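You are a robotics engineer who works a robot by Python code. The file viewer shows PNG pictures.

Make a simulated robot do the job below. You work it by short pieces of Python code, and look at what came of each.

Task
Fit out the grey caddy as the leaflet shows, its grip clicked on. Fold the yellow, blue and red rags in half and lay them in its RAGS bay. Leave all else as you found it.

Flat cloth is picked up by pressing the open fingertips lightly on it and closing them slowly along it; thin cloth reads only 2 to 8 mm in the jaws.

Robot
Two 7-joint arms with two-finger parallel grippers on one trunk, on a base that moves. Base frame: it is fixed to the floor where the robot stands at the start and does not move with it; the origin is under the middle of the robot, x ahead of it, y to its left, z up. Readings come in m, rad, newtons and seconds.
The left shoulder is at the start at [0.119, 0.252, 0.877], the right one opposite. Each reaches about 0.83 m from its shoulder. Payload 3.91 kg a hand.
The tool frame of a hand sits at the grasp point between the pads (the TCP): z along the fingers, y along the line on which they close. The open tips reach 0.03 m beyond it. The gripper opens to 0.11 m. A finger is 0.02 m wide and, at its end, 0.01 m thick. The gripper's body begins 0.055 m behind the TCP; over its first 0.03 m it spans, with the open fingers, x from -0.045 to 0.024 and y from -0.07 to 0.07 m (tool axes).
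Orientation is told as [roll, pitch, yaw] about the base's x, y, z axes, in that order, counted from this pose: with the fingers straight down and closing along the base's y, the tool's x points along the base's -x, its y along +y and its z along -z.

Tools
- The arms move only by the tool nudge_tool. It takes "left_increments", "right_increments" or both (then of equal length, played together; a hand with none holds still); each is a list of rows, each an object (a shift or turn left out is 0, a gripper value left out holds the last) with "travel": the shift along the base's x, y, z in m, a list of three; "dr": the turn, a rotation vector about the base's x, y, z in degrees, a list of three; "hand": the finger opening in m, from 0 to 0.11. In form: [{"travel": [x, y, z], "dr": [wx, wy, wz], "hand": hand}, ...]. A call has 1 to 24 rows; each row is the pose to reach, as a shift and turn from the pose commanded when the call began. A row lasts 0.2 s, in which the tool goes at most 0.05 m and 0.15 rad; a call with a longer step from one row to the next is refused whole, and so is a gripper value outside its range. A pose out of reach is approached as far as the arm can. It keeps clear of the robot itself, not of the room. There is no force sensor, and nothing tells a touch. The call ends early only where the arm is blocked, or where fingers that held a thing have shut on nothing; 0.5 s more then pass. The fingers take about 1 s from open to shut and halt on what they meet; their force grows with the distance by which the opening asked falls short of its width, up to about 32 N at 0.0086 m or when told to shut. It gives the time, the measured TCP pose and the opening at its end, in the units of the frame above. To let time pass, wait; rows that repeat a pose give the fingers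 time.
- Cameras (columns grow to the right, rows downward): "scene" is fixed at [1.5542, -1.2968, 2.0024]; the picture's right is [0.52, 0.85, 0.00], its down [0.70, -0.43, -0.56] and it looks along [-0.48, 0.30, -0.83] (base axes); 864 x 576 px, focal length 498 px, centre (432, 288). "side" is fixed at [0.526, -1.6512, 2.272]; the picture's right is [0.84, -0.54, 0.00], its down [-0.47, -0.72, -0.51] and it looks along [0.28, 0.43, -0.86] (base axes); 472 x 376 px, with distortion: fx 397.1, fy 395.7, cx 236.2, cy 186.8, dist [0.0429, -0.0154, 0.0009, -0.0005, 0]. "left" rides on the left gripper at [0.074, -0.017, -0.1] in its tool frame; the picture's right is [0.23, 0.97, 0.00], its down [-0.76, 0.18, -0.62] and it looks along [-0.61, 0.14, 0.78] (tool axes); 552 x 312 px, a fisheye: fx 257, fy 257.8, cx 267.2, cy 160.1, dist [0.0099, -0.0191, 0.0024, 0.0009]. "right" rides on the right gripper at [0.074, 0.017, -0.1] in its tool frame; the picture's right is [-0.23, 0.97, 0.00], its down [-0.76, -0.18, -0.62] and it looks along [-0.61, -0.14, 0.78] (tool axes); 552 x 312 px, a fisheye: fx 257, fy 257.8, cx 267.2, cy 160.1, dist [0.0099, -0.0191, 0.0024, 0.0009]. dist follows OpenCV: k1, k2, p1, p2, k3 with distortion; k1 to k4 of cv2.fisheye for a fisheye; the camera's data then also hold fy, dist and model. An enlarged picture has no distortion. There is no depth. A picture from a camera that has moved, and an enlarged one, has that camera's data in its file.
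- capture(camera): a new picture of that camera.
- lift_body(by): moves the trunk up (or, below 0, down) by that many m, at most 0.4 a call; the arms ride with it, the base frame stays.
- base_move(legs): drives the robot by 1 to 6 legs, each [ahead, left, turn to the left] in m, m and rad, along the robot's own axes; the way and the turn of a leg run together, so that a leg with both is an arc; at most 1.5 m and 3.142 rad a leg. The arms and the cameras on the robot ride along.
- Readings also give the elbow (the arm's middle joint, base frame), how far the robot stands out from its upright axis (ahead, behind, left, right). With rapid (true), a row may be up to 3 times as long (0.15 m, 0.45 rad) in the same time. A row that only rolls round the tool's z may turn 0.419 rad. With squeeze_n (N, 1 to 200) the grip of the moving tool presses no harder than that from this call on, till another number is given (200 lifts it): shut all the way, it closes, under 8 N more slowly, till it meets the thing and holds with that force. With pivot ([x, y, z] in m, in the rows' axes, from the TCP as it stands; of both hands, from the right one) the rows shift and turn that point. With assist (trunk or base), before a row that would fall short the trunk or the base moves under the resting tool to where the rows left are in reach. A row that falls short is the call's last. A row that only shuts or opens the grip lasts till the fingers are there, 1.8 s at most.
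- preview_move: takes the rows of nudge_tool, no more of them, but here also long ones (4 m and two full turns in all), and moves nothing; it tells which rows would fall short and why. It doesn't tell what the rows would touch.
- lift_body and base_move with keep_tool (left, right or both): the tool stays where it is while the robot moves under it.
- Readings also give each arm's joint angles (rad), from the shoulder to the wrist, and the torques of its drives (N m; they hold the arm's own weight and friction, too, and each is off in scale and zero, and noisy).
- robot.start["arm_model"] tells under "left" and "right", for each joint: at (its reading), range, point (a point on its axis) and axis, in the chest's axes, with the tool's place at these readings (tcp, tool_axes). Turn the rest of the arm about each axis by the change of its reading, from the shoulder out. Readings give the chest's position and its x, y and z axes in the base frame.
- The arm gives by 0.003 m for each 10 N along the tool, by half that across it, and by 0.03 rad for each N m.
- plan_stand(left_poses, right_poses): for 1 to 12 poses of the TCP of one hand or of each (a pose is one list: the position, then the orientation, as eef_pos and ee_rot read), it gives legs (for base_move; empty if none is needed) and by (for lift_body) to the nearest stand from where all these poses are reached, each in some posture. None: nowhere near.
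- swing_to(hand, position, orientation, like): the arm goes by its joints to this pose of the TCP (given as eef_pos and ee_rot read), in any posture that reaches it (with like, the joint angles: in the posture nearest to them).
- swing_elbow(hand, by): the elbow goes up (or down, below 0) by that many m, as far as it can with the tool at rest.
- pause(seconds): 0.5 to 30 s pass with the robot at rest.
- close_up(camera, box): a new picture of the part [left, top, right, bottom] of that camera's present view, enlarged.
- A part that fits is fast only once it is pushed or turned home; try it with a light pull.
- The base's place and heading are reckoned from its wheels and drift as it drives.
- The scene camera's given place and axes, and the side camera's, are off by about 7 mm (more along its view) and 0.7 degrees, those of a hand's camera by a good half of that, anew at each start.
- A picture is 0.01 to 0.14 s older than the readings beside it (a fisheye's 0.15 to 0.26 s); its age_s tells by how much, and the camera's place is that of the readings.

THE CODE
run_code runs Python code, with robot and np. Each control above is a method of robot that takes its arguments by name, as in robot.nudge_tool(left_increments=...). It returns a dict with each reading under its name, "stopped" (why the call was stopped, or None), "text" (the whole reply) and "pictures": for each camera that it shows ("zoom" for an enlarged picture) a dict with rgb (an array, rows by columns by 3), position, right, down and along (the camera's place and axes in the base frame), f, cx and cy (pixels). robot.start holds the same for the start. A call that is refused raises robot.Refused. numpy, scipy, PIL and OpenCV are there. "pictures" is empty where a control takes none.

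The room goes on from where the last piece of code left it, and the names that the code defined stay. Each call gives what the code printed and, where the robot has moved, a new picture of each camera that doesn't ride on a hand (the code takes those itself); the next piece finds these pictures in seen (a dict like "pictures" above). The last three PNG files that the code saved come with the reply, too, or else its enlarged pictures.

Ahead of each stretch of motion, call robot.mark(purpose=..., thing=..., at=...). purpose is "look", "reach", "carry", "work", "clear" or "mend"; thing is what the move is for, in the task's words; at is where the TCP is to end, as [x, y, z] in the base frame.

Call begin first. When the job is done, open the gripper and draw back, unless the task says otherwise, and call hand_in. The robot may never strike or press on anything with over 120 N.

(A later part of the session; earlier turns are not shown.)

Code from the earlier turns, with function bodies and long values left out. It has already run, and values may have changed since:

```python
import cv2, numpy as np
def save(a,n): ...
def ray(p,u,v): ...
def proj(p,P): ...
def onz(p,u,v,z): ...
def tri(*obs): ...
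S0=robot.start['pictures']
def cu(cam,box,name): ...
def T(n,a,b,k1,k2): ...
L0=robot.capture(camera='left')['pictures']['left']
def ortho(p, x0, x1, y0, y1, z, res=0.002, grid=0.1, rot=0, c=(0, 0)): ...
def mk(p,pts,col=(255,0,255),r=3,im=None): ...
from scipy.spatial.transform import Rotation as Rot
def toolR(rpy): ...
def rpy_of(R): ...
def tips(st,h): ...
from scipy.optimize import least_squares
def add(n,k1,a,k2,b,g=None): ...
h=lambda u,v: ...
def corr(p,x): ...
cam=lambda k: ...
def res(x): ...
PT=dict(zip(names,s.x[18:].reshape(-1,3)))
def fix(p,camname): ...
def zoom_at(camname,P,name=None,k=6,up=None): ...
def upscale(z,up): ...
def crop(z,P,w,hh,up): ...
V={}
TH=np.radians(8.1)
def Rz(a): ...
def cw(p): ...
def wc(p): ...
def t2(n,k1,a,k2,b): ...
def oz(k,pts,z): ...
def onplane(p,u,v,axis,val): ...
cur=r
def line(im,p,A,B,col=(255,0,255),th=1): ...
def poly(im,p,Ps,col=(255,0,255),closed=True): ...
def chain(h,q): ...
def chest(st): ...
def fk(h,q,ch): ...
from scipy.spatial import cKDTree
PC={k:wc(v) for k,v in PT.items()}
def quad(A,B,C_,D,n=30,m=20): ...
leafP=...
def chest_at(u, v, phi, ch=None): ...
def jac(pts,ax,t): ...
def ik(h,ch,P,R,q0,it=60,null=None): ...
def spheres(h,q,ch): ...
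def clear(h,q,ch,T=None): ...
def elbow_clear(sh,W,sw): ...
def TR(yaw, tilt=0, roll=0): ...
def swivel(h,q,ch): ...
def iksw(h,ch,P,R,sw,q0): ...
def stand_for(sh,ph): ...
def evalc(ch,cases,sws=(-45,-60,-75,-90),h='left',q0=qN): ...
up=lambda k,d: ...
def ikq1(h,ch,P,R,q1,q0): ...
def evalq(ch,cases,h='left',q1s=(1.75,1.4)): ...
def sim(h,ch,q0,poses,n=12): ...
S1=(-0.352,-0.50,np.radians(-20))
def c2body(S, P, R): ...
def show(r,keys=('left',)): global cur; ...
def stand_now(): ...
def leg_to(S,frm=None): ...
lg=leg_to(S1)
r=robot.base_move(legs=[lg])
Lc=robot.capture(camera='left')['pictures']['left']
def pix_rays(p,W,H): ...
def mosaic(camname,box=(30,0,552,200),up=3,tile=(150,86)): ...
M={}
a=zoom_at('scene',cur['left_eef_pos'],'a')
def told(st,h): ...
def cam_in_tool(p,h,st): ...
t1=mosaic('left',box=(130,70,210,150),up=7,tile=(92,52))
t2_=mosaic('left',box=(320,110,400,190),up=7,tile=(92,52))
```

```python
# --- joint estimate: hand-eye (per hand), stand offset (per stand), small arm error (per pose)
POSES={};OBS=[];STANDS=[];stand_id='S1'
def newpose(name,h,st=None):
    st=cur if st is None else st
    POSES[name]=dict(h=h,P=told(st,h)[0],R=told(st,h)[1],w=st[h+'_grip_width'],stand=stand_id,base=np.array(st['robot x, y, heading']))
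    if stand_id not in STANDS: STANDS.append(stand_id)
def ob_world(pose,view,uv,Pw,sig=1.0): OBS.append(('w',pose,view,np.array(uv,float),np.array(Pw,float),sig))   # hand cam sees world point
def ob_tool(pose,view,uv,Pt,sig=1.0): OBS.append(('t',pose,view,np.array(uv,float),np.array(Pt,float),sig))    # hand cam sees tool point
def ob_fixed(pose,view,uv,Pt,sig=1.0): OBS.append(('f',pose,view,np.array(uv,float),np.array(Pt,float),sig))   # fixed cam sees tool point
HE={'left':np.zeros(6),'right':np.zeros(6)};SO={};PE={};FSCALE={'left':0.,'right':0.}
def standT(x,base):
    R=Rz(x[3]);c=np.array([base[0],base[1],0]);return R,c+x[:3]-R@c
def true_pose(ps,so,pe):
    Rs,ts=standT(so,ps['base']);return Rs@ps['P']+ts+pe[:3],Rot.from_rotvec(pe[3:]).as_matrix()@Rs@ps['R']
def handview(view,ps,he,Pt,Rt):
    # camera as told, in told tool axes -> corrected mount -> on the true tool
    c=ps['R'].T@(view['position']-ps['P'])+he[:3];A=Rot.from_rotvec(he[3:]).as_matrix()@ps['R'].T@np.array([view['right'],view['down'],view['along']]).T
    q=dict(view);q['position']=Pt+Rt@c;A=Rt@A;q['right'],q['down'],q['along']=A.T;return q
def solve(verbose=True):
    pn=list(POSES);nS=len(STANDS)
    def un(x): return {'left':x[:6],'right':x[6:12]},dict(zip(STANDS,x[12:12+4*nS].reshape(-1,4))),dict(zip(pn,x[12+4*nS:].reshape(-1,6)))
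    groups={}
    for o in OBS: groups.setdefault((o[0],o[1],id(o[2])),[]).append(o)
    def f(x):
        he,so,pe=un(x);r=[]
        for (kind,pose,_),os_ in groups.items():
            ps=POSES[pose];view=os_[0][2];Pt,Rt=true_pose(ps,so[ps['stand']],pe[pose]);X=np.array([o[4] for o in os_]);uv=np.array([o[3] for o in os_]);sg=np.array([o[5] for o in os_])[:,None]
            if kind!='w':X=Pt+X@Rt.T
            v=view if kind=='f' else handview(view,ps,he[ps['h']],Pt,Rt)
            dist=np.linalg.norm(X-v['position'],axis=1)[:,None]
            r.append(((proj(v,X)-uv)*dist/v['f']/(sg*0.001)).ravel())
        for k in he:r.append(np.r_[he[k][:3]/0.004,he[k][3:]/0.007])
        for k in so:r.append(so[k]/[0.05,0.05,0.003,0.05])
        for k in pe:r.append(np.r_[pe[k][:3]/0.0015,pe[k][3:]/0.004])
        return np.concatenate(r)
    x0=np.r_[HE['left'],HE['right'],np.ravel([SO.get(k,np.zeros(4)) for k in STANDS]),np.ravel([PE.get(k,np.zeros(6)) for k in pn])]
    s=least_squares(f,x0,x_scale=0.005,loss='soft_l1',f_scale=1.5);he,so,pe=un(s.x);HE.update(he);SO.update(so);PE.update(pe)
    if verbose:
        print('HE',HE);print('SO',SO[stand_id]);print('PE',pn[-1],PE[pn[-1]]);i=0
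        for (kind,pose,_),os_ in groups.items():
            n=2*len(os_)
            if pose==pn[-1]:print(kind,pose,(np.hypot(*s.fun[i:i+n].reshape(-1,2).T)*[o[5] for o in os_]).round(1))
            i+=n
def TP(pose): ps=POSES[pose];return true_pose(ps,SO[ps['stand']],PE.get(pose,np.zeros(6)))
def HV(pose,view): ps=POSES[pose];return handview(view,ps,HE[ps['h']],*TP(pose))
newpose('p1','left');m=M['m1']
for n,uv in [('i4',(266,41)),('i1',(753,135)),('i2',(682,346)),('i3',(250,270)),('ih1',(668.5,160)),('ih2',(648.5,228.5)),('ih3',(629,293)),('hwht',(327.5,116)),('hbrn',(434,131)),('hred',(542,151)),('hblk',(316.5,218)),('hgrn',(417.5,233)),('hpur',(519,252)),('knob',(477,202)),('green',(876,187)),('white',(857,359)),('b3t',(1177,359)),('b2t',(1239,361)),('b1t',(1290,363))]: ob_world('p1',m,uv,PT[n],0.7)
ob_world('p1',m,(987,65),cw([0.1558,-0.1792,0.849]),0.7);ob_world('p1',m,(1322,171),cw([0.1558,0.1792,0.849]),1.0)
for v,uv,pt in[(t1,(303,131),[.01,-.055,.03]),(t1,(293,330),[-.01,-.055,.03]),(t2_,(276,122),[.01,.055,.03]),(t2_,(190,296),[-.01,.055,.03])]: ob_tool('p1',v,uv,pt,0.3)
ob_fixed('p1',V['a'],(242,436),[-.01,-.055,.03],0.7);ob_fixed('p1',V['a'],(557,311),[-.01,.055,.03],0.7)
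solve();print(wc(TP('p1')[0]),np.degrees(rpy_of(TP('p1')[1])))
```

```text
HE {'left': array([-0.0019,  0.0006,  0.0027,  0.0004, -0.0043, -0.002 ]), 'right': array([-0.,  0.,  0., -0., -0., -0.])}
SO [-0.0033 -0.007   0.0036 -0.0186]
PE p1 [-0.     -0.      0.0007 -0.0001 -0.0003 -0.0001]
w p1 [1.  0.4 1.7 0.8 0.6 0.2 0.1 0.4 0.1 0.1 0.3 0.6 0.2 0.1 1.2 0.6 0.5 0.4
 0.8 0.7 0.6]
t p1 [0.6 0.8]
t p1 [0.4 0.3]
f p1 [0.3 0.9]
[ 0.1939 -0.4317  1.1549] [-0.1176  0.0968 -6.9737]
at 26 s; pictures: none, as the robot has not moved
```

```python
from scipy.interpolate import PchipInterpolator
from scipy.spatial.transform import Slerp
LASTPE={'left':np.zeros(6),'right':np.zeros(6)}
def now(h,st=None):  # true pose in caddy frame
    st=cur if st is None else st;P,R=told(st,h)
    base=[p for p in POSES.values() if p['stand']==stand_id];base=base[0]['base'] if base else st['robot x, y, heading']
    Pt,Rt=true_pose(dict(P=P,R=R,base=base),SO.get(stand_id,np.zeros(4)),LASTPE[h]);return wc(Pt),Rz(-TH)@Rt
def chest_c(st=None):
    st=cur if st is None else st;p,R=chest(st);base=[p_ for p_ in POSES.values() if p_['stand']==stand_id];base=base[0]['base'] if base else st['robot x, y, heading']
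    Rs,ts=standT(SO.get(stand_id,np.zeros(4)),base);return wc(Rs@p+ts),Rz(-TH)@Rs@R
def yawof(R): return np.degrees(rpy_of(R)).round(2)
def path(h,wps,v=0.04,w=0.12,n=None,ease=True):
    P0,R0_=now(h);Ps=[P0]+[np.array(x[0],float) for x in wps];Rs=[R0_]
    for x in wps: Rs.append(Rs[-1] if len(x)<2 or x[1] is None else x[1])
    seg=[max(np.linalg.norm(b-a)/v,Rot.from_matrix(Rb@Ra.T).magnitude()/w,1e-3) for a,b,Ra,Rb in zip(Ps,Ps[1:],Rs,Rs[1:])]
    T_=np.r_[0,np.cumsum(seg)];fp=PchipInterpolator(T_,np.array(Ps));fr=Slerp(T_,Rot.from_matrix(Rs))
    N=n or max(1,int(np.ceil(T_[-1]+(1 if ease and T_[-1]>1.5 else 0))))
    while True:
        wts=np.ones(N)
        if ease and N>=3: wts[0]=0.6;wts[-1]=0.4
        ts=np.minimum(np.cumsum(wts)/wts.sum()*T_[-1],T_[-1]);P=fp(ts);R=fr(ts).as_matrix()
        dp=np.linalg.norm(np.diff(np.vstack([P0,P]),axis=0),axis=1).max();dr=max(Rot.from_matrix(b@a.T).magnitude() for a,b in zip([R0_]+list(R),R))
        if (dp<0.0495 and dr<0.148) or n: break
        N+=1
    return list(zip(P,R))
def rows_of(h,pth,hand=None):
    P0,R0_=now(h);A=Rz(TH-SO.get(stand_id,np.zeros(4))[3]);rows=[]
    for i,(P,R) in enumerate(pth):
        row={'travel':(A@(P-P0)).round(5).tolist(),'dr':np.degrees(A@Rot.from_matrix(R@R0_.T).as_rotvec()).round(3).tolist()}
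        hd=hand[i] if isinstance(hand,(list,tuple)) else hand
        if hd is not None: row['hand']=float(hd)
        rows.append(row)
    return rows
def check(h,pth):
    ch=chest_c();q=np.array(cur[h+'_joint angles']);cm=(9,0,0);em=0
    for i,(P,R) in enumerate(pth):
        q,e=ik(h,ch,P,R,q);c=clear(h,q,ch);em=max(em,e)
        if c.min()<cm[0]:cm=(c.min(),c.argmin(),i)
    print(h,'rows',len(pth),'sim q',q.round(2),'err %.3f'%em,'leaflet clearance %d mm (part %d,row %d)'%(cm[0]*1000,cm[1],cm[2]))
    return cm[0],em
def status(h):
    P,R=now(h);q=cur[h+'_joint angles'];c=clear(h,q,chest_c())
    print(h,'at',P.round(4),yawof(R),'w',cur[h+'_grip_width'],'q',np.round(q,2),'elbow z %.3f'%cur[h+'_elbow'][2],'clr %d@%d'%(c.min()*1000,c.argmin()),'t',cur['clock'],'stopped',cur['stopped'])
def go(h,wps,hand=None,v=0.04,w=0.12,minclr=0.02,dry=False,pre=(),post=(),ease=True,**kw):
    global cur
    pth=path(h,wps,v,w,ease=ease);c,e=check(h,pth)
    if callable(hand): hand=[hand((i+1)/len(pth)) for i in range(len(pth))]
    rows=list(pre)+rows_of(h,pth,hand)
    for hd in post: rows.append(dict(rows[-1],hand=hd))
    pv=robot.preview_move(**{h+'_increments':rows})['text']
    if dry or c<minclr or 'every row is in reach' not in pv:
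        print('NOT MOVED:',pv)
        if not dry: raise RuntimeError('check failed')
        return
    cur=robot.nudge_tool(**{h+'_increments':rows},**kw);status(h);return cur
def grip(h,wd,**kw):
    global cur
    cur=robot.nudge_tool(**{h+'_increments':[{'hand':float(wd)}]},**kw);status(h)
def mark(purpose,thing,P): robot.mark(purpose=purpose,thing=thing,at=cw(P).round(3).tolist())
ins_dir=np.degrees(np.arctan2(*((PC['ih1']+PC['ih3'])/2-(PC['hwht']+PC['hblk'])/2)[[1,0]]));print(ins_dir,np.mean([PC[k] for k in('i1','i2','i3','i4')],0),np.mean([PC[k] for k in('hred','hpur','hbrn','hgrn')],0))
kn=np.r_[PC['knob'][:2],0.838]
mark('reach','insert board of the caddy',kn)
go('left',[([0.25,-0.46,1.0],TR(ins_dir-90)),(np.r_[kn[:2],0.885],)],hand=0.04)
newpose('p2','left');M['m2']=mosaic('left',box=(30,0,520,200));save(M['m2']['rgb'],'m.png')
a=zoom_at('scene',cw(now('left')[0]-[0,0,0.03]),'a')
```

```text
76.1208309538059 [ 0.2601 -0.4609  0.806 ] [ 0.2584 -0.4666  0.8058]
left rows 9 sim q [ 1.72  0.46 -2.15  1.1   1.84 -1.03  0.7 ] err 0.000 leaflet clearance 97 mm (part 7,row 8)
left at [ 0.2582 -0.4663  0.8849] [  0.17   0.11 -13.87] w 0.04 q [ 1.71  0.46 -2.14  1.09  1.83 -1.04  0.7 ] elbow z 1.221 clr 97@7 t 28.0 stopped None
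at 28 s; pictures: scene, side, m.png, a.png
```

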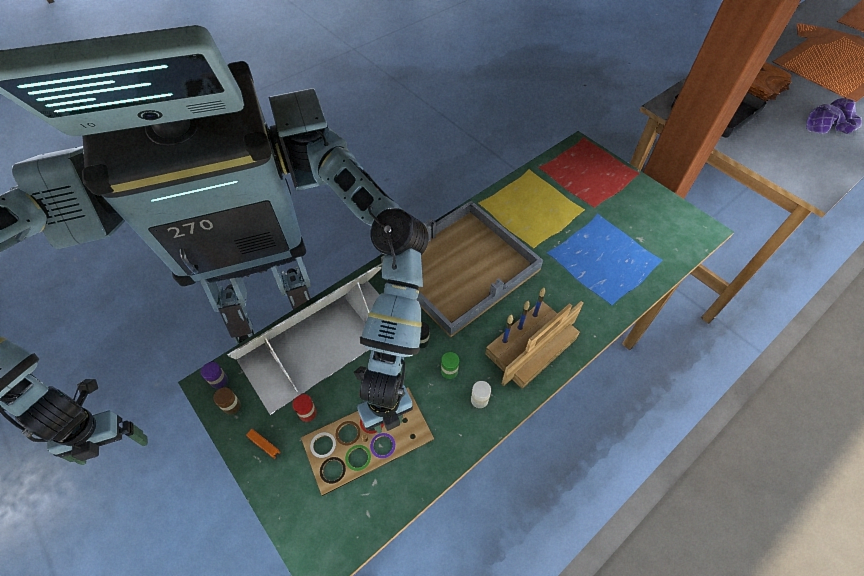

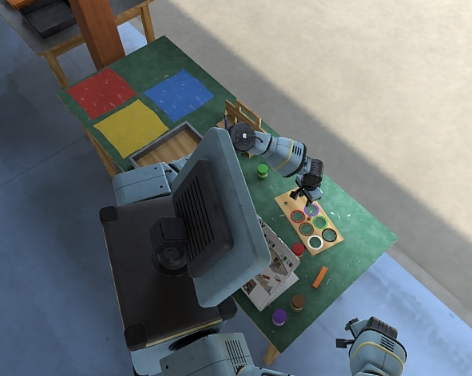

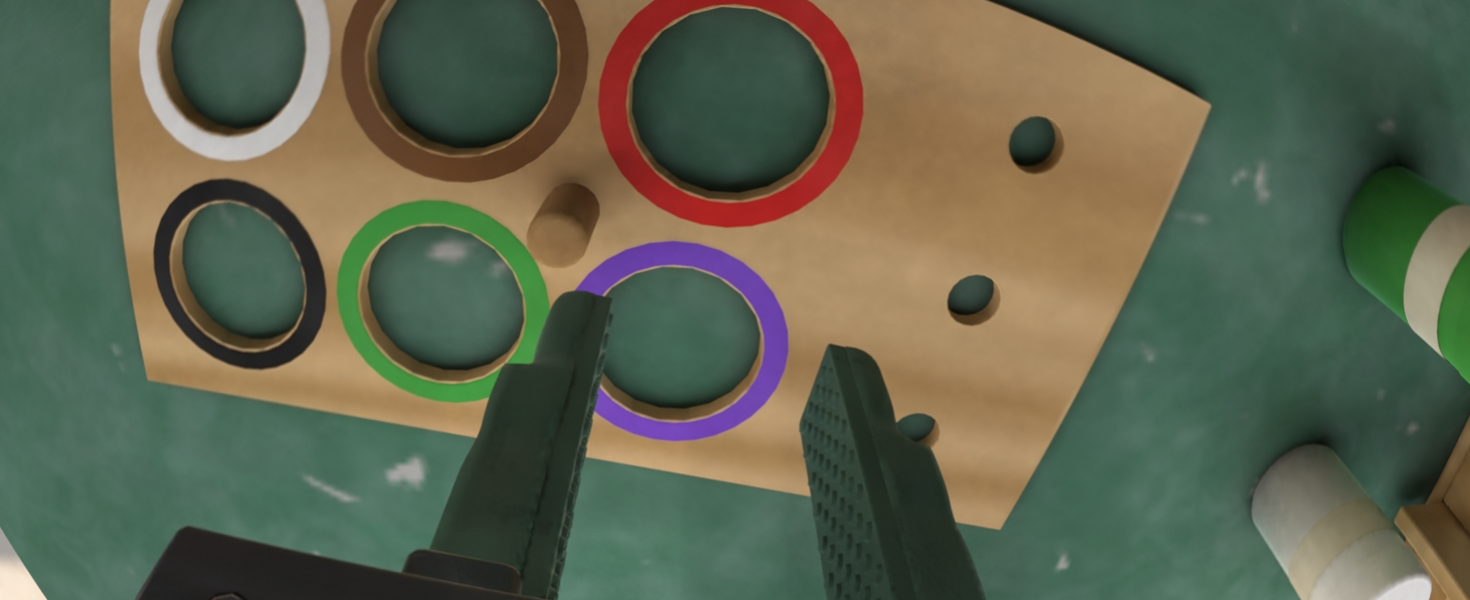

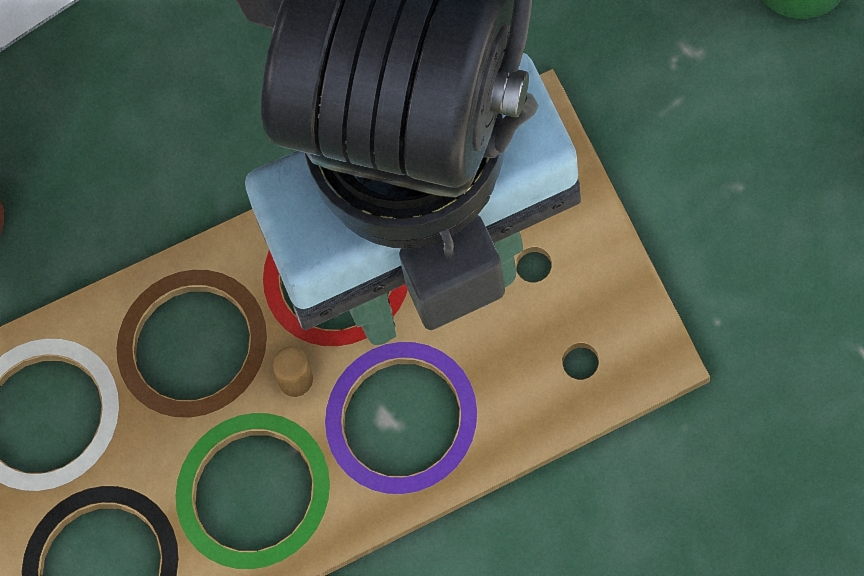

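```python
a=V['a'];m=M['m2']
INS={k:PC[k].copy() for k in('i1','i2','i3','i4','ih1','ih2','ih3','hred','hpur','hbrn','hgrn','hwht','hblk','knob')}
def fit2(A,B):
    A=np.array(A)[:,:2];B=np.array(B)[:,:2];a0,b0=A.mean(0),B.mean(0);Hh=(A-a0).T@(B-b0);th=np.arctan2(Hh[0,1]-Hh[1,0],Hh[0,0]+Hh[1,1]);R=Rz(th)[:2,:2];t=b0-R@a0
    return th,R,t,np.linalg.norm(A@R.T+t-B,axis=1)
obs={'i1':(553,69),'i2':(710,376),'ih2':(534,264),'ih3':(580.5,361),'hpur':(401,418),'hgrn':(252.5,491),'hbrn':(191.5,343)}
th,R2,t2v,e=fit2([INS[k] for k in obs],[wc(onz(a,*obs[k],0.8058)) for k in obs]);print(np.degrees(th),t2v,e)
INS2={k:np.r_[R2@v[:2]+t2v,v[2]] for k,v in INS.items()};print('knob now',INS2['knob'],'was',INS['knob'])
for n,uv in [('i1',(1211,104)),('i2',(1001,529)),('i3',(148,379)),('ih1',(1036,144.5)),('ih2',(974,299.5)),('hpur',(677,340.5)),('hgrn',(446,301)),('hblk',(240,273.5)),('knob',(558,237))]: ob_world('p2',m,uv,cw(INS2[n]),0.7)
for uv,pt in[((612,297),[.01,-.02,.03]),((830,344),[.01,.02,.03]),((799,425),[-.01,.02,.03])]: ob_tool('p2',m,uv,pt,0.4)
ob_fixed('p2',a,(396,338),[-.01,-.02,.03],0.7)
solve();LASTPE['left']=PE['p2'];status('left')
print('knob by hand cam',wc(onz(HV('p2',m),558,237,0.8263)))
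s1=robot.capture(camera='scene')['pictures']['scene']
d=cv2.absdiff(cv2.GaussianBlur(s1['rgb'],(3,3),0),cv2.GaussianBlur(S0['scene']['rgb'],(3,3),0));save(np.clip(d.astype(int)*3,0,255).astype(np.uint8),'d.png')
```

```text
0.8327944395104575 [-0.0288 -0.0605] [0.0003 0.0006 0.0002 0.0001 0.0004 0.0003 0.0002]
knob now [ 0.2357 -0.5223  0.8263] was [ 0.2578 -0.4656  0.8263]
HE {'left': array([-0.0016,  0.0005,  0.0031,  0.0012, -0.006 , -0.0019]), 'right': array([-0., -0., -0.,  0.,  0., -0.])}
SO [-0.0054 -0.0183  0.0052 -0.0176]
PE p2 [-0.0022 -0.0128  0.0022 -0.0084 -0.0006  0.0025]
w p2 [0.4 0.7 1.3 0.6 0.5 1.7 1.9 1.1 0.9]
t p2 [0.8 0.9 0.4]
f p2 [24.9]
left at [ 0.2505 -0.4889  0.8887] [ -0.3    0.03 -13.66] w 0.04 q [ 1.71  0.46 -2.14  1.09  1.83 -1.04  0.7 ] elbow z 1.221 clr 95@7 t 28.0 stopped None
knob by hand cam [ 0.2365 -0.5228  0.8263]
at 28 s; pictures: d.png
```

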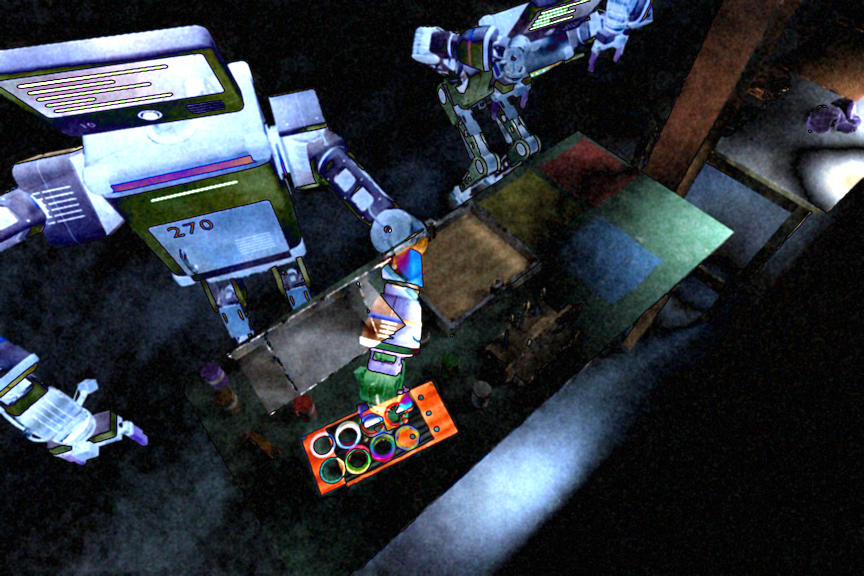

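```python
print(M['m2']['age_s'],V['a']['age_s'])
OBS[:]=[o for o in OBS if o[1]!='p2'];PE.pop('p2');POSES.pop('p2');solve(False);LASTPE['left']=PE['p1']
cur=robot.pause(seconds=0.5);status('left')
newpose('p2','left');M['m2']=mosaic('left',box=(30,0,520,200));save(M['m2']['rgb'],'m.png')
old=V['a'];a=zoom_at('scene',cw(now('left')[0]-[0,0,0.03]),'a');print(a['cx'],old['cx'],a['cy'],old['cy'])
```

```text
0.191 0.055
left at [ 0.2583 -0.4662  0.886 ] [  0.17  -0.02 -13.87] w 0.04 q [ 1.71  0.46 -2.14  1.1   1.83 -1.04  0.7 ] elbow z 1.221 clr 97@7 t 28.7 stopped None
696.0 696.0 -528.0 -528.0
at 29 s; pictures: scene, side, m.png, a.png
```

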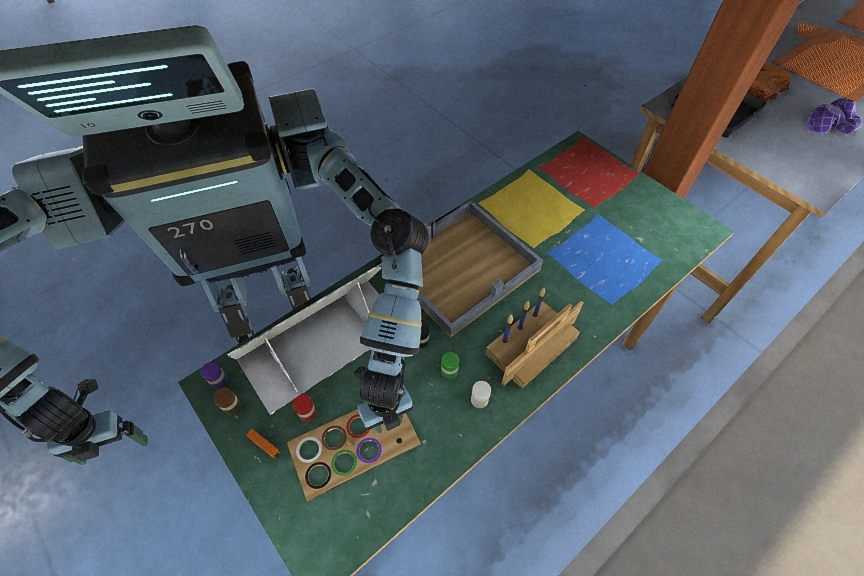

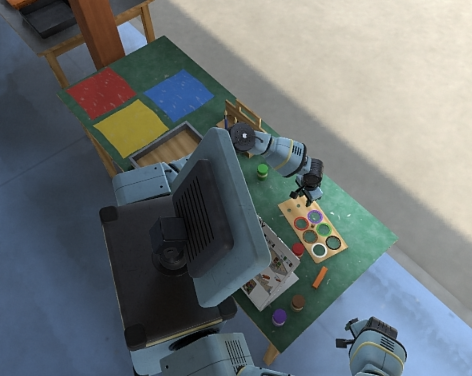

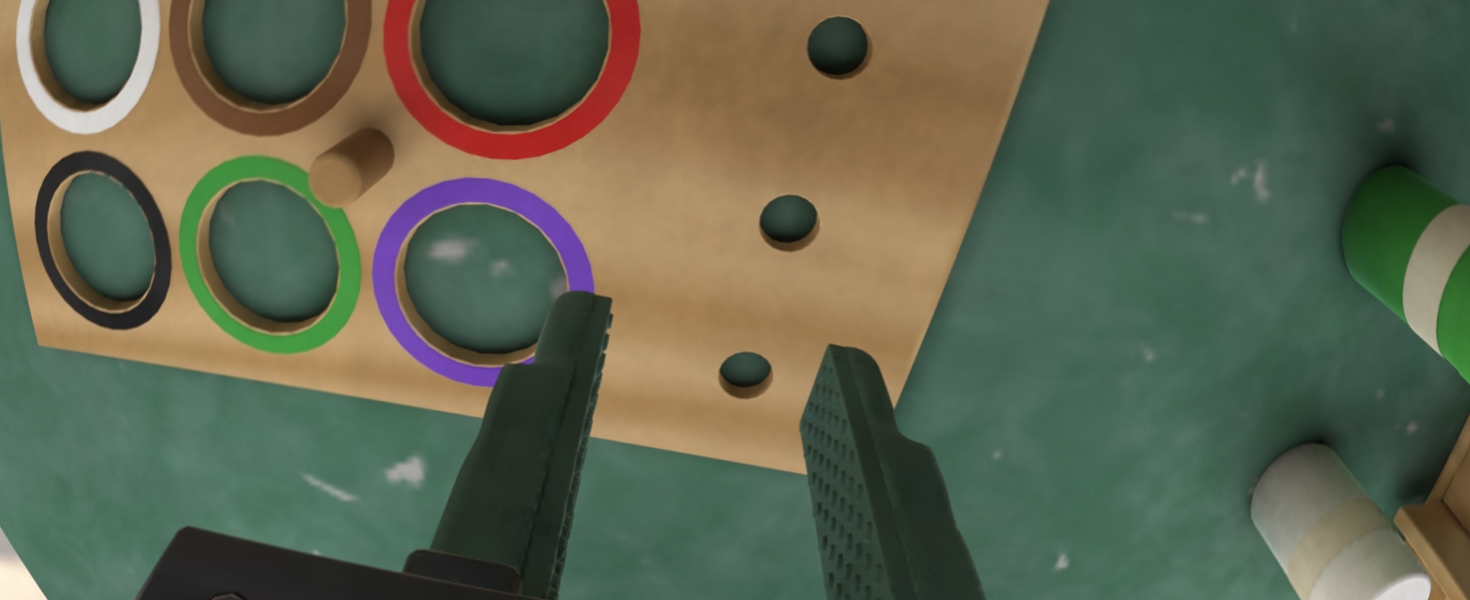

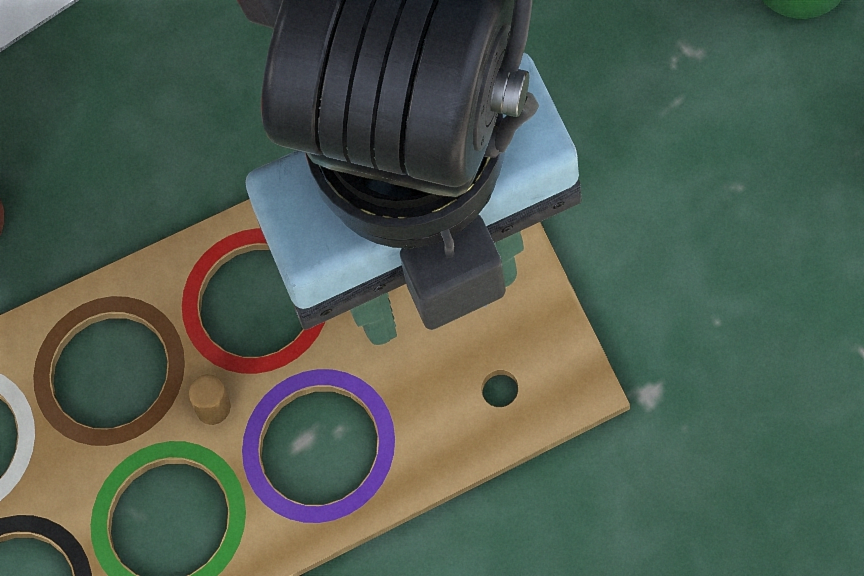

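```python
a=V['a'];m=M['m2']
obs={'i2':(630,405),'ih3':(500,388.5),'hpur':(318.5,446),'hgrn':(168,519),'hbrn':(109.5,370.5)}
th,R2,t2v,e=fit2([INS[k] for k in obs],[wc(onz(a,*obs[k],0.8058)) for k in obs]);print(np.degrees(th),t2v,e)
INS2={k:np.r_[R2@v[:2]+t2v,v[2]] for k,v in INS.items()};print('knob now',INS2['knob'],'was',INS['knob'])
for n,uv in [('i3',(39,345)),('ih1',(840,47.5)),('ih2',(789.5,223)),('ih3',(745.5,375)),('hpur',(484,282)),('hgrn',(270,254.5)),('hblk',(103.5,240)),('knob',(335,179))]: ob_world('p2',m,uv,cw(INS2[n]),0.7)
for uv,pt in[((612,297),[.01,-.02,.03]),((830,344),[.01,.02,.03]),((799,425),[-.01,.02,.03])]: ob_tool('p2',m,uv,pt,0.4)
ob_fixed('p2',a,(397,339),[-.01,-.02,.03],0.7)
solve();LASTPE['left']=PE['p2'];status('left')
print('knob by hand cam',wc(onz(HV('p2',m),335,179,0.8263)))
print({k:INS2[k] for k in('i1','i2','i3','i4')})
ins_dir2=ins_dir+np.degrees(th)
go('left',[(np.r_[INS2['knob'][:2],0.875],TR(ins_dir2-90)),(np.r_[INS2['knob'][:2],0.838],)],dry=True)
```

```text
0.7757281763030272 [-0.0405 -0.092 ] [0.0004 0.0001 0.0003 0.0004 0.0002]
knob now [ 0.2236 -0.5541  0.8263] was [ 0.2578 -0.4656  0.8263]
HE {'left': array([-0.0016,  0.0007,  0.0029,  0.0016, -0.005 , -0.0008]), 'right': array([0., 0., 0., 0., 0., 0.])}
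SO [-0.003  -0.01    0.005  -0.0177]
PE p2 [ 0.     -0.0025  0.0016 -0.0056  0.0002  0.0006]
w p2 [1.  0.4 0.5 0.1 1.7 1.4 1.1 1.7]
t p2 [0.7 1.  0.5]
f p2 [4.9]
left at [ 0.2578 -0.4711  0.8883] [ -0.15  -0.02 -13.78] w 0.04 q [ 1.71  0.46 -2.14  1.1   1.83 -1.04  0.7 ] elbow z 1.221 clr 97@7 t 28.7 stopped None
knob by hand cam [ 0.2248 -0.5554  0.8263]
{'i1': array([ 0.186 , -0.3929,  0.8056]), 'i2': array([ 0.3304, -0.4271,  0.8058]), 'i3': array([ 0.2652, -0.7053,  0.8061]), 'i4': array([ 0.1217, -0.6721,  0.8067])}
left rows 5 sim q [ 1.59  0.23 -2.14  0.93  1.83 -1.    0.8 ] err 0.000 leaflet clearance 60 mm (part 7,row 4)
NOT MOVED: every row is in reach
at 29 s; pictures: scene, side
```

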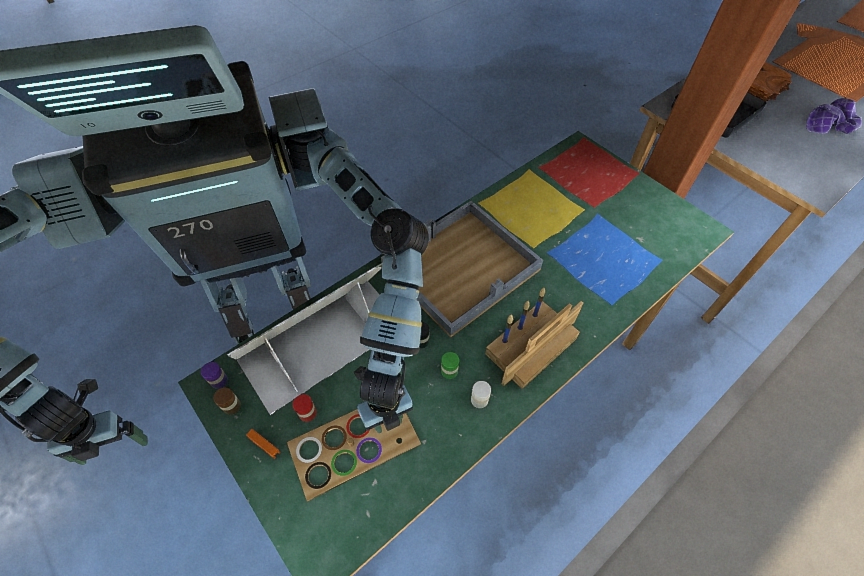

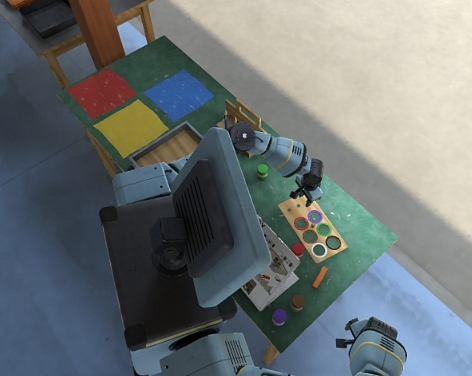

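```python
OBS[:]=[o for o in OBS if not(o[1]=='p2' and o[0]=='w')];solve();LASTPE['left']=PE['p2']
kn=np.r_[INS2['knob'][:2],0.838];mark('reach','insert board of the caddy',kn)
go('left',[(np.r_[kn[:2],0.872],TR(ins_dir2-90))])
newpose('p3','left');M['m3']=mosaic('left',box=(30,0,520,200));save(M['m3']['rgb'],'m.png')
a=zoom_at('scene',cw(now('left')[0]-[0,0,0.03]),'a')
```

```text
HE {'left': array([-0.0017,  0.0004,  0.003 , -0.0007, -0.0047, -0.0013]), 'right': array([ 0., -0.,  0.,  0., -0.,  0.])}
SO [-0.0024 -0.0079  0.0035 -0.0178]
PE p2 [ 0.0006 -0.0004 -0.0002 -0.     -0.0001  0.0001]
t p2 [0.7 1.  0.5]
f p2 [0.1]
left rows 4 sim q [ 1.67  0.26 -2.14  1.03  1.83 -1.04  0.85] err 0.000 leaflet clearance 77 mm (part 7,row 3)
left at [ 0.2241 -0.5537  0.8719] [  0.17  -0.12 -13.3 ] w 0.04 q [ 1.68  0.26 -2.14  1.03  1.83 -1.04  0.85] elbow z 1.209 clr 78@7 t 29.9 stopped None
at 30 s; pictures: scene, side, m.png, a.png
```

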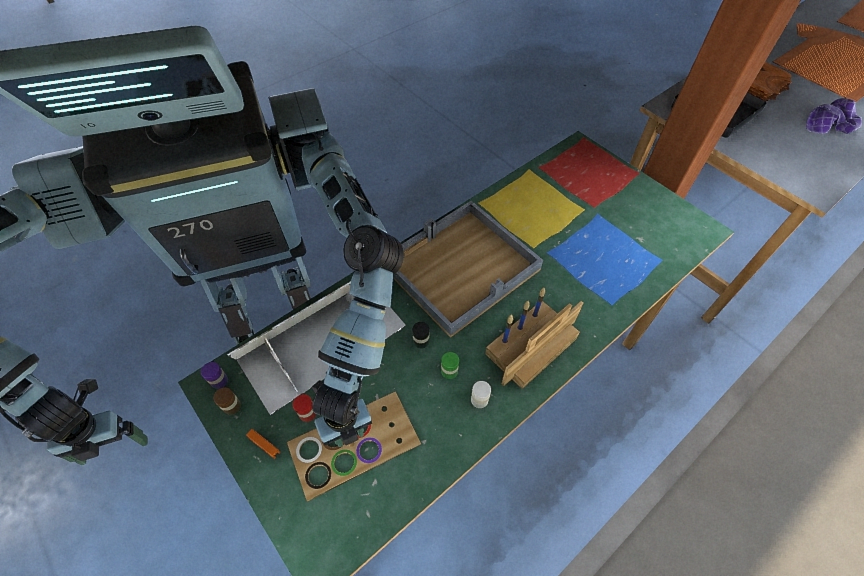

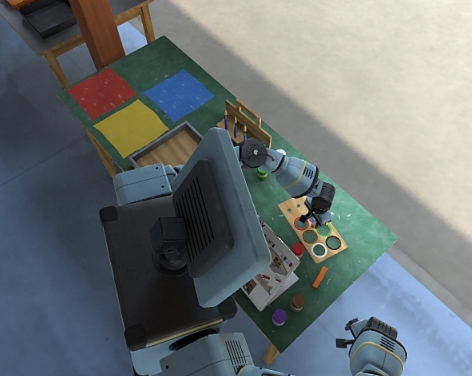

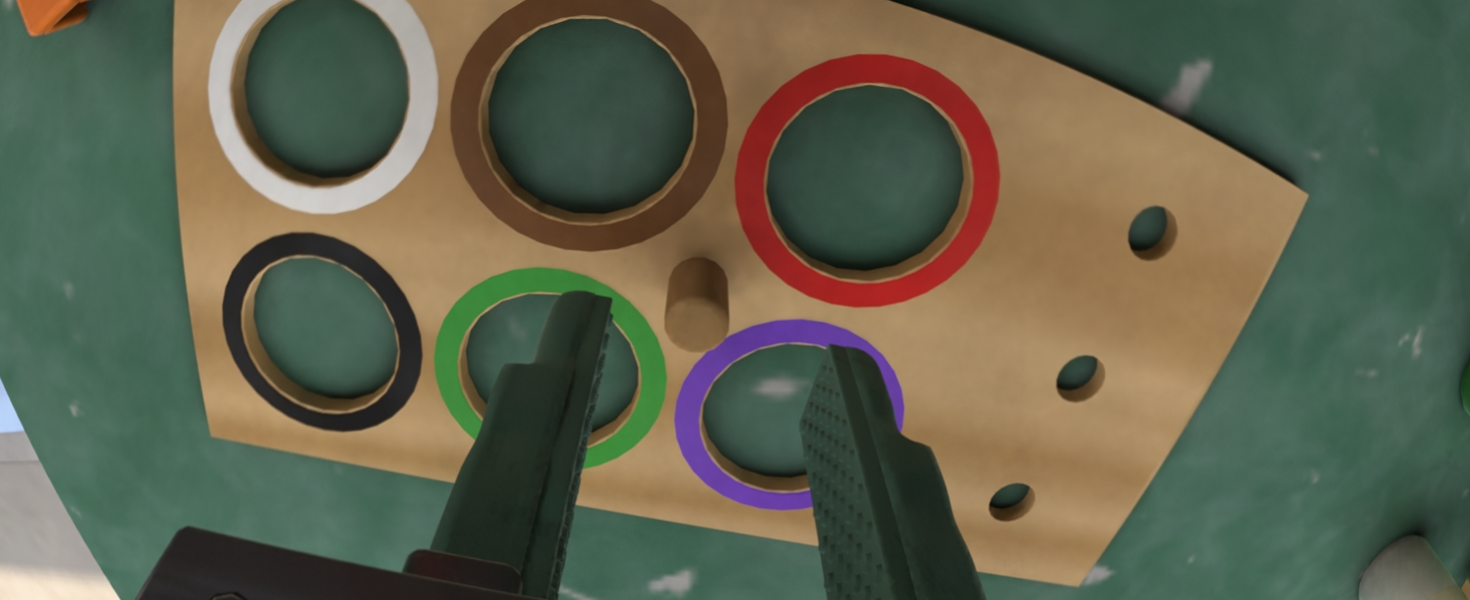

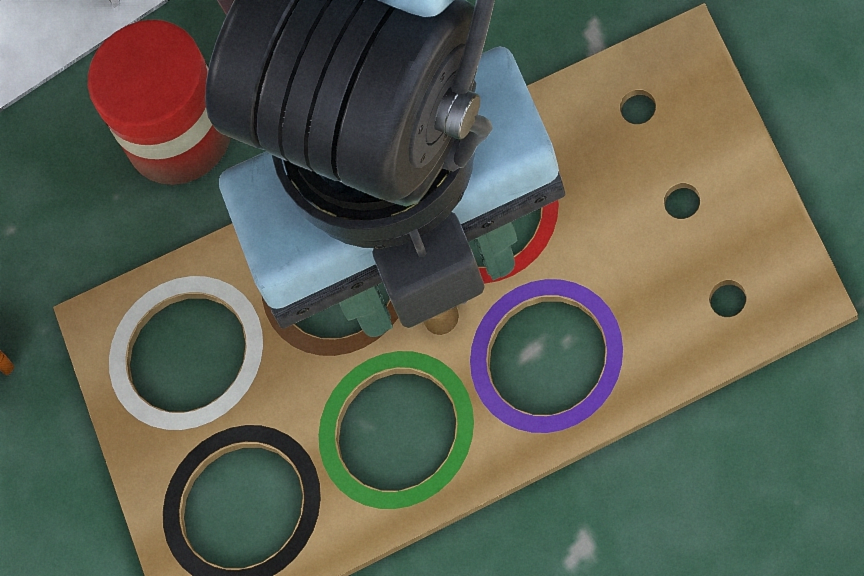

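```python
a=V['a'];m=M['m3']
obs={'i1':(705,3),'i2':(857,314),'i4':(53,307),'ih1':(638,107),'ih2':(682,201),'ih3':(727.5,298.5),'hpur':(546.5,356),'hgrn':(396,430),'hwht':(186,353)}
pts={k:wc(onz(a,*obs[k],0.8058)) for k in obs}
th,R2,t2v,e=fit2([INS[k] for k in obs],list(pts.values()));print(np.degrees(th),t2v,e)
INS2={k:np.r_[R2@v[:2]+t2v,v[2]] for k,v in INS.items()};INS2.update(pts);print('knob now',INS2['knob'])
ins_dir2=ins_dir+np.degrees(th)
for n,uv in [('i1',(1309,194)),('i2',(1079,587)),('i3',(211,437)),('ih1',(1152.5,233)),('ih2',(1081,378.5)),('ih3',(1012,502)),('hred',(867.5,181)),('hblk',(322,332)),('knob',(697,324))]: ob_world('p3',m,uv,cw(INS2[n]),0.7 if n[0]=='i' else 1.2)
for uv,pt in[((612,297),[.01,-.02,.03]),((830,344),[.01,.02,.03]),((799,425),[-.01,.02,.03])]: ob_tool('p3',m,uv,pt,0.4)
ob_fixed('p3',a,(393,327),[-.01,-.02,.03],0.7)
solve();LASTPE['left']=PE['p3'];status('left')
hv=HV('p3',m);print('knob by hand cam',wc(onz(hv,697,324,0.8263)))
cs=[wc(onz(hv,*uv,0.8058)) for uv in[(1309,194),(1079,587),(211,437)]];print(cs,np.linalg.norm(cs[0]-cs[1]),np.linalg.norm(cs[1]-cs[2]))
print('scene dims',np.linalg.norm(pts['i1']-pts['i2']),np.linalg.norm(pts['i1']-pts['i4']))
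print('ring, hole',np.linalg.norm(onz(hv,735,180,.8058)-onz(hv,1000,180,.8058)),np.linalg.norm(onz(hv,764,180,.8058)-onz(hv,972,180,.8058)),'small',np.linalg.norm(onz(a,620,107,.8058)-onz(a,656,107,.8058)),'knob',np.linalg.norm(onz(hv,665,322,.8263)-onz(hv,729,326,.8263)))
```

```text
0.7080201396717715 [-0.0402 -0.0918] [0.0003 0.0006 0.0008 0.0001 0.0002 0.0001 0.0003 0.0002 0.0006]
knob now [ 0.2234 -0.5542  0.8263]
HE {'left': array([-0.0017,  0.0004,  0.0031, -0.0007, -0.0043, -0.001 ]), 'right': array([-0., -0., -0.,  0., -0., -0.])}
SO [-0.0025 -0.0076  0.0048 -0.0178]
PE p3 [-0.0005  0.0005  0.0016  0.0002  0.0007  0.    ]
w p3 [0.2 0.2 0.2 0.3 0.1 0.1 1.2 2.  1.5]
t p3 [0.8 0.8 0.4]
f p3 [0.5]
left at [ 0.2231 -0.5524  0.8751] [  0.18  -0.07 -13.3 ] w 0.04 q [ 1.68  0.26 -2.14  1.03  1.83 -1.04  0.85] elbow z 1.209 clr 79@7 t 29.9 stopped None
knob by hand cam [ 0.2243 -0.5553  0.8263]
[array([ 0.1859, -0.3927,  0.8058]), array([ 0.3302, -0.4268,  0.8058]), array([ 0.2652, -0.7057,  0.8058])] 0.14831475921129456 0.2863956716156626
scene dims 0.14789120650084359 0.28696174558116166
ring, hole 0.06056930906664064 0.04738742738465741 small 0.01500510055127902 knob 0.01351841955846364
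at 30 s; pictures: none, as the robot has not moved
```

```python
kn=np.array([0.2235,-0.5545,0.8395])
go('left',[(kn,TR(ins_dir2-90))],hand=0.032,v=0.02,post=[0.0])
newpose('p4','left');M['m4']=mosaic('left',box=(30,0,520,200));save(M['m4']['rgb'],'m.png')
```

```text
left rows 3 sim q [ 1.6   0.22 -2.14  0.93  1.83 -1.    0.81] err 0.000 leaflet clearance 61 mm (part 7,row 2)
left at [ 0.2234 -0.5546  0.8387] [ -0.16   0.44 -12.78] w 0.013 q [ 1.58  0.22 -2.12  0.91  1.82 -1.02  0.8 ] elbow z 1.179 clr 59@7 t 31.4 stopped None
at 31 s; pictures: scene, side, m.png
```

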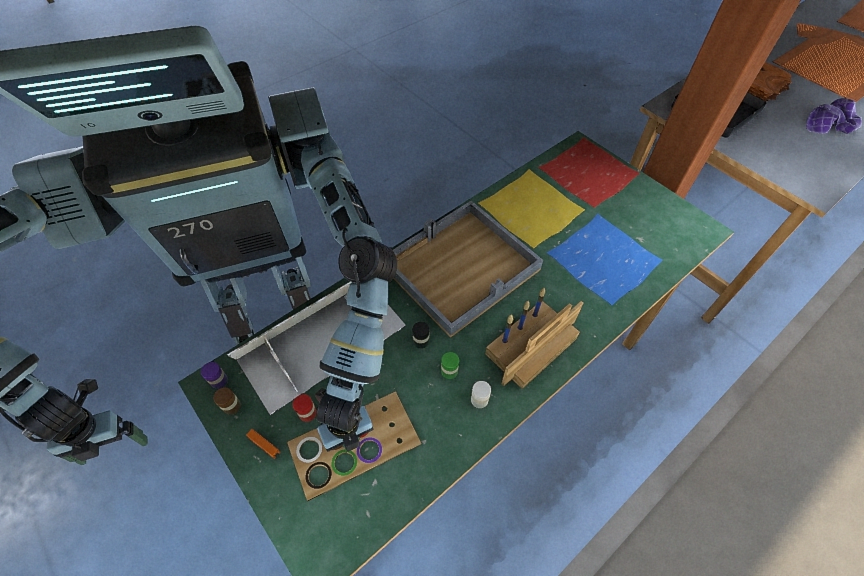

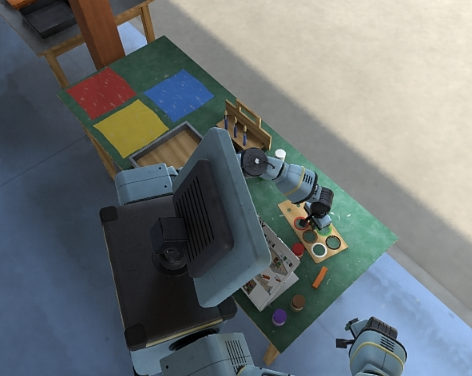

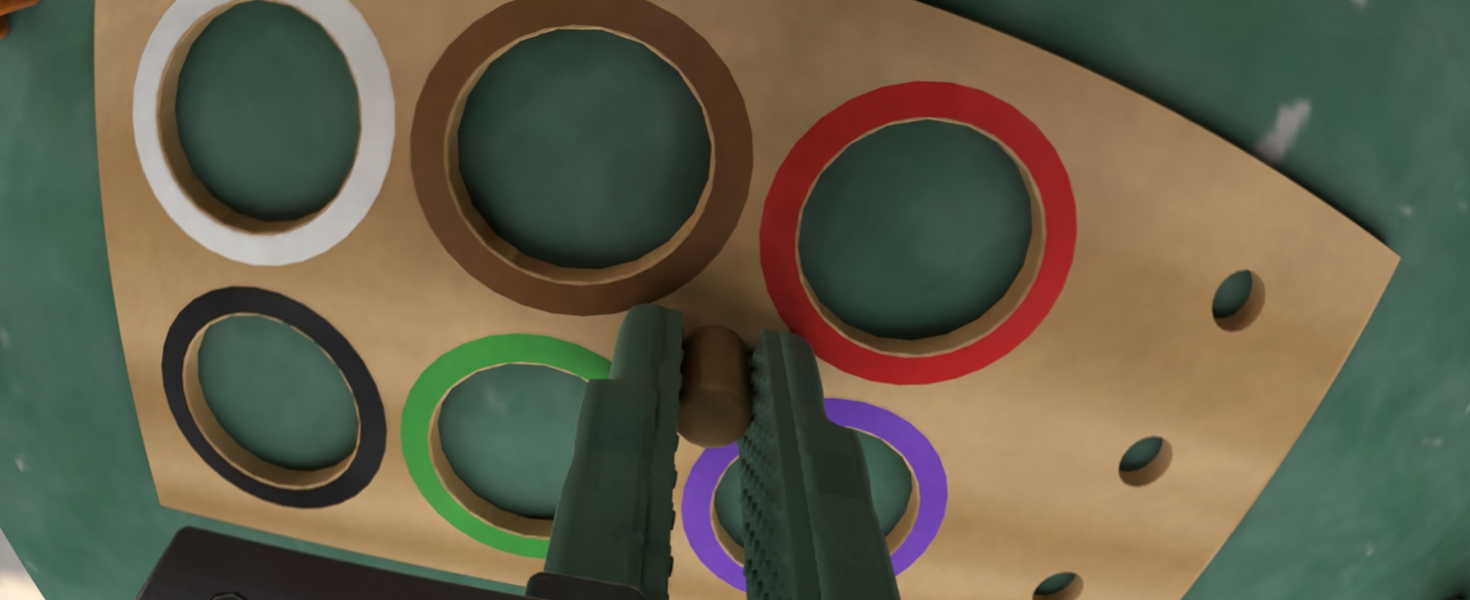

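```python
def seg(A,B,n=12): return np.linspace(np.array(A,float),np.array(B,float),n)
OB={'leaf':leafP}
for i,k in enumerate(('b1','b2','b3')): OB[k]=seg(PC[k+'h'],PC[k+'t'],20)
OB['div']=np.vstack([quad(PC['dL'],PC['dR'],PC['dR']-[0,0,.105],PC['dL']-[0,0,.105]),quad(PC['hL'],PC['hR'],PC['hR']-[0,0,.06],PC['hL']-[0,0,.06])])
def cyl(c,r_=0.022,z0=0.80,z1=0.87): return np.array([[c[0]+rr*np.cos(a_),c[1]+rr*np.sin(a_),z] for a_ in np.linspace(0,2*np.pi,16,endpoint=False) for z,rr in [(z1,r_/2)]+[(z,r_) for z in np.linspace(z0,z1,8)]])
for k in('white','green','black','red','brown','purple'): OB[k]=cyl(PC[k])
OB['posts']=np.vstack([seg([u,v,.81],[u,v,.884]) for u in(-.156,-.1345,.1345,.156) for v in(-.0164,.0125)])
OB['walls']=np.vstack([seg([u,-.179,.849],[u,.179,.849],60) for u in(-.156,-.145,.145,.156)]+[seg([-.156,v,.849],[.156,v,.849],60) for v in(-.179,-.168,.168,.179)])
def heldclear(h,pth,Pt,skip=(),hand=True):
    P0,R0_=now(h);fine=[];prev=(P0,R0_)
    for P,R in pth:
        for s in(0.5,1): fine.append((prev[0]+(P-prev[0])*s,Slerp([0,1],Rot.from_matrix([prev[1],R]))(s).as_matrix()))
        prev=(P,R)
    out={}
    for k,X in OB.items():
        if k in skip: continue
        T_=cKDTree(X);d=[T_.query(P+Pt@R.T)[0].min() for P,R in fine];i=int(np.argmin(d))
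        if d[i]<0.06: out[k]='%d@%.1f'%(d[i]*1000,i/2)
    print('clear',out)
def handpts(h,w):
    s=1 if h=='right' else -1;B=[]
    def box(x0,x1,y0,y1,z0,z1): 
        return np.array([[x,y,z] for x in np.linspace(x0,x1,3) for y in np.linspace(y0,y1,max(2,int((y1-y0)/0.012)+1)) for z in np.linspace(z0,z1,max(2,int((z1-z0)/0.012)+1))])
    return np.vstack([box(-.01,.01,w/2,w/2+.01,0,.03),box(-.01,.01,-w/2-.01,-w/2,0,.03),box(-.01,.01,w/2,w/2+.015,-.055,0),box(-.01,.01,-w/2-.015,-w/2,-.055,0),box(-.026,.026,-.07,.07,-.11,-.055),box(-.045,-.02,-.02,.02,-.11,-.055),box(.06,.095,s*.017-.018,s*.017+.018,-.125,-.09)])
P,R=now('left');insT=(quad(INS2['i1'],INS2['i2'],INS2['i3'],INS2['i4'],16,30)-[0,0,0.006]-P)@R
wps=[(P+[0.003,0.003,0.035],),([0.235,-0.50,0.94],TR(-14)),([0.185,-0.30,0.955],TR(-38)),([0.10,-0.13,0.955],TR(-72)),([0.015,-0.092,0.95],TR(-89)),([-0.006,-0.096,0.932],TR(-90))]
pth=path('left',wps,v=0.04,w=0.11);heldclear('left',pth,insT);heldclear('left',pth,handpts('left',0.013));check('left',pth)
```

```text
clear {'leaf': '27@9.0', 'b2': '35@12.5', 'b3': '11@11.5', 'div': '35@10.5', 'white': '45@6.5', 'green': '40@4.5', 'black': '45@8.5', 'red': '27@0.0', 'posts': '10@17.5', 'walls': '43@17.5'}
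clear {'green': '58@9.0', 'black': '55@10.0'}
left rows 18 sim q [ 2.09  2.09 -2.25  2.24  1.2  -1.39 -0.96] err 0.000 leaflet clearance 66 mm (part 14,row 11)
at 31 s; pictures: none, as the robot has not moved
```

```python
wps=[(P+[0.003,0.003,0.035],),([0.235,-0.49,0.97],TR(-14)),([0.205,-0.31,1.035],TR(-38)),([0.12,-0.12,1.04],TR(-74)),([0.02,-0.094,1.0],TR(-89)),([-0.006,-0.096,0.934],TR(-90))]
pth=path('left',wps,v=0.04,w=0.11);heldclear('left',pth,insT);heldclear('left',pth,handpts('left',0.013))
mark('carry','insert board of the caddy',[-0.006,-0.092,0.873])
go('left',wps,v=0.04,w=0.11)
newpose('p5','left');M['m5']=mosaic('left',box=(30,0,520,200));save(M['m5']['rgb'],'m.png')
a=zoom_at('scene',cw([0,-0.092,0.87]),'a',k=5)
```

```text
clear {'leaf': '36@14.5', 'b1': '53@14.0', 'b2': '30@12.5', 'b3': '27@11.0', 'div': '58@12.0', 'red': '27@0.0', 'posts': '11@19.5', 'walls': '45@19.5'}
clear {}
left rows 20 sim q [ 2.23  2.15 -2.3   2.25  1.17 -1.49 -0.99] err 0.000 leaflet clearance 73 mm (part 7,row 0)
left at [-0.0063 -0.0958  0.9344] [ -0.32  -0.27 -90.02] w 0.013 q [ 2.14  2.1  -2.27  2.24  1.2  -1.43 -0.97] elbow z 1.174 clr 99@15 t 36.0 stopped None
at 36 s; pictures: scene, side, m.png, a.png
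```

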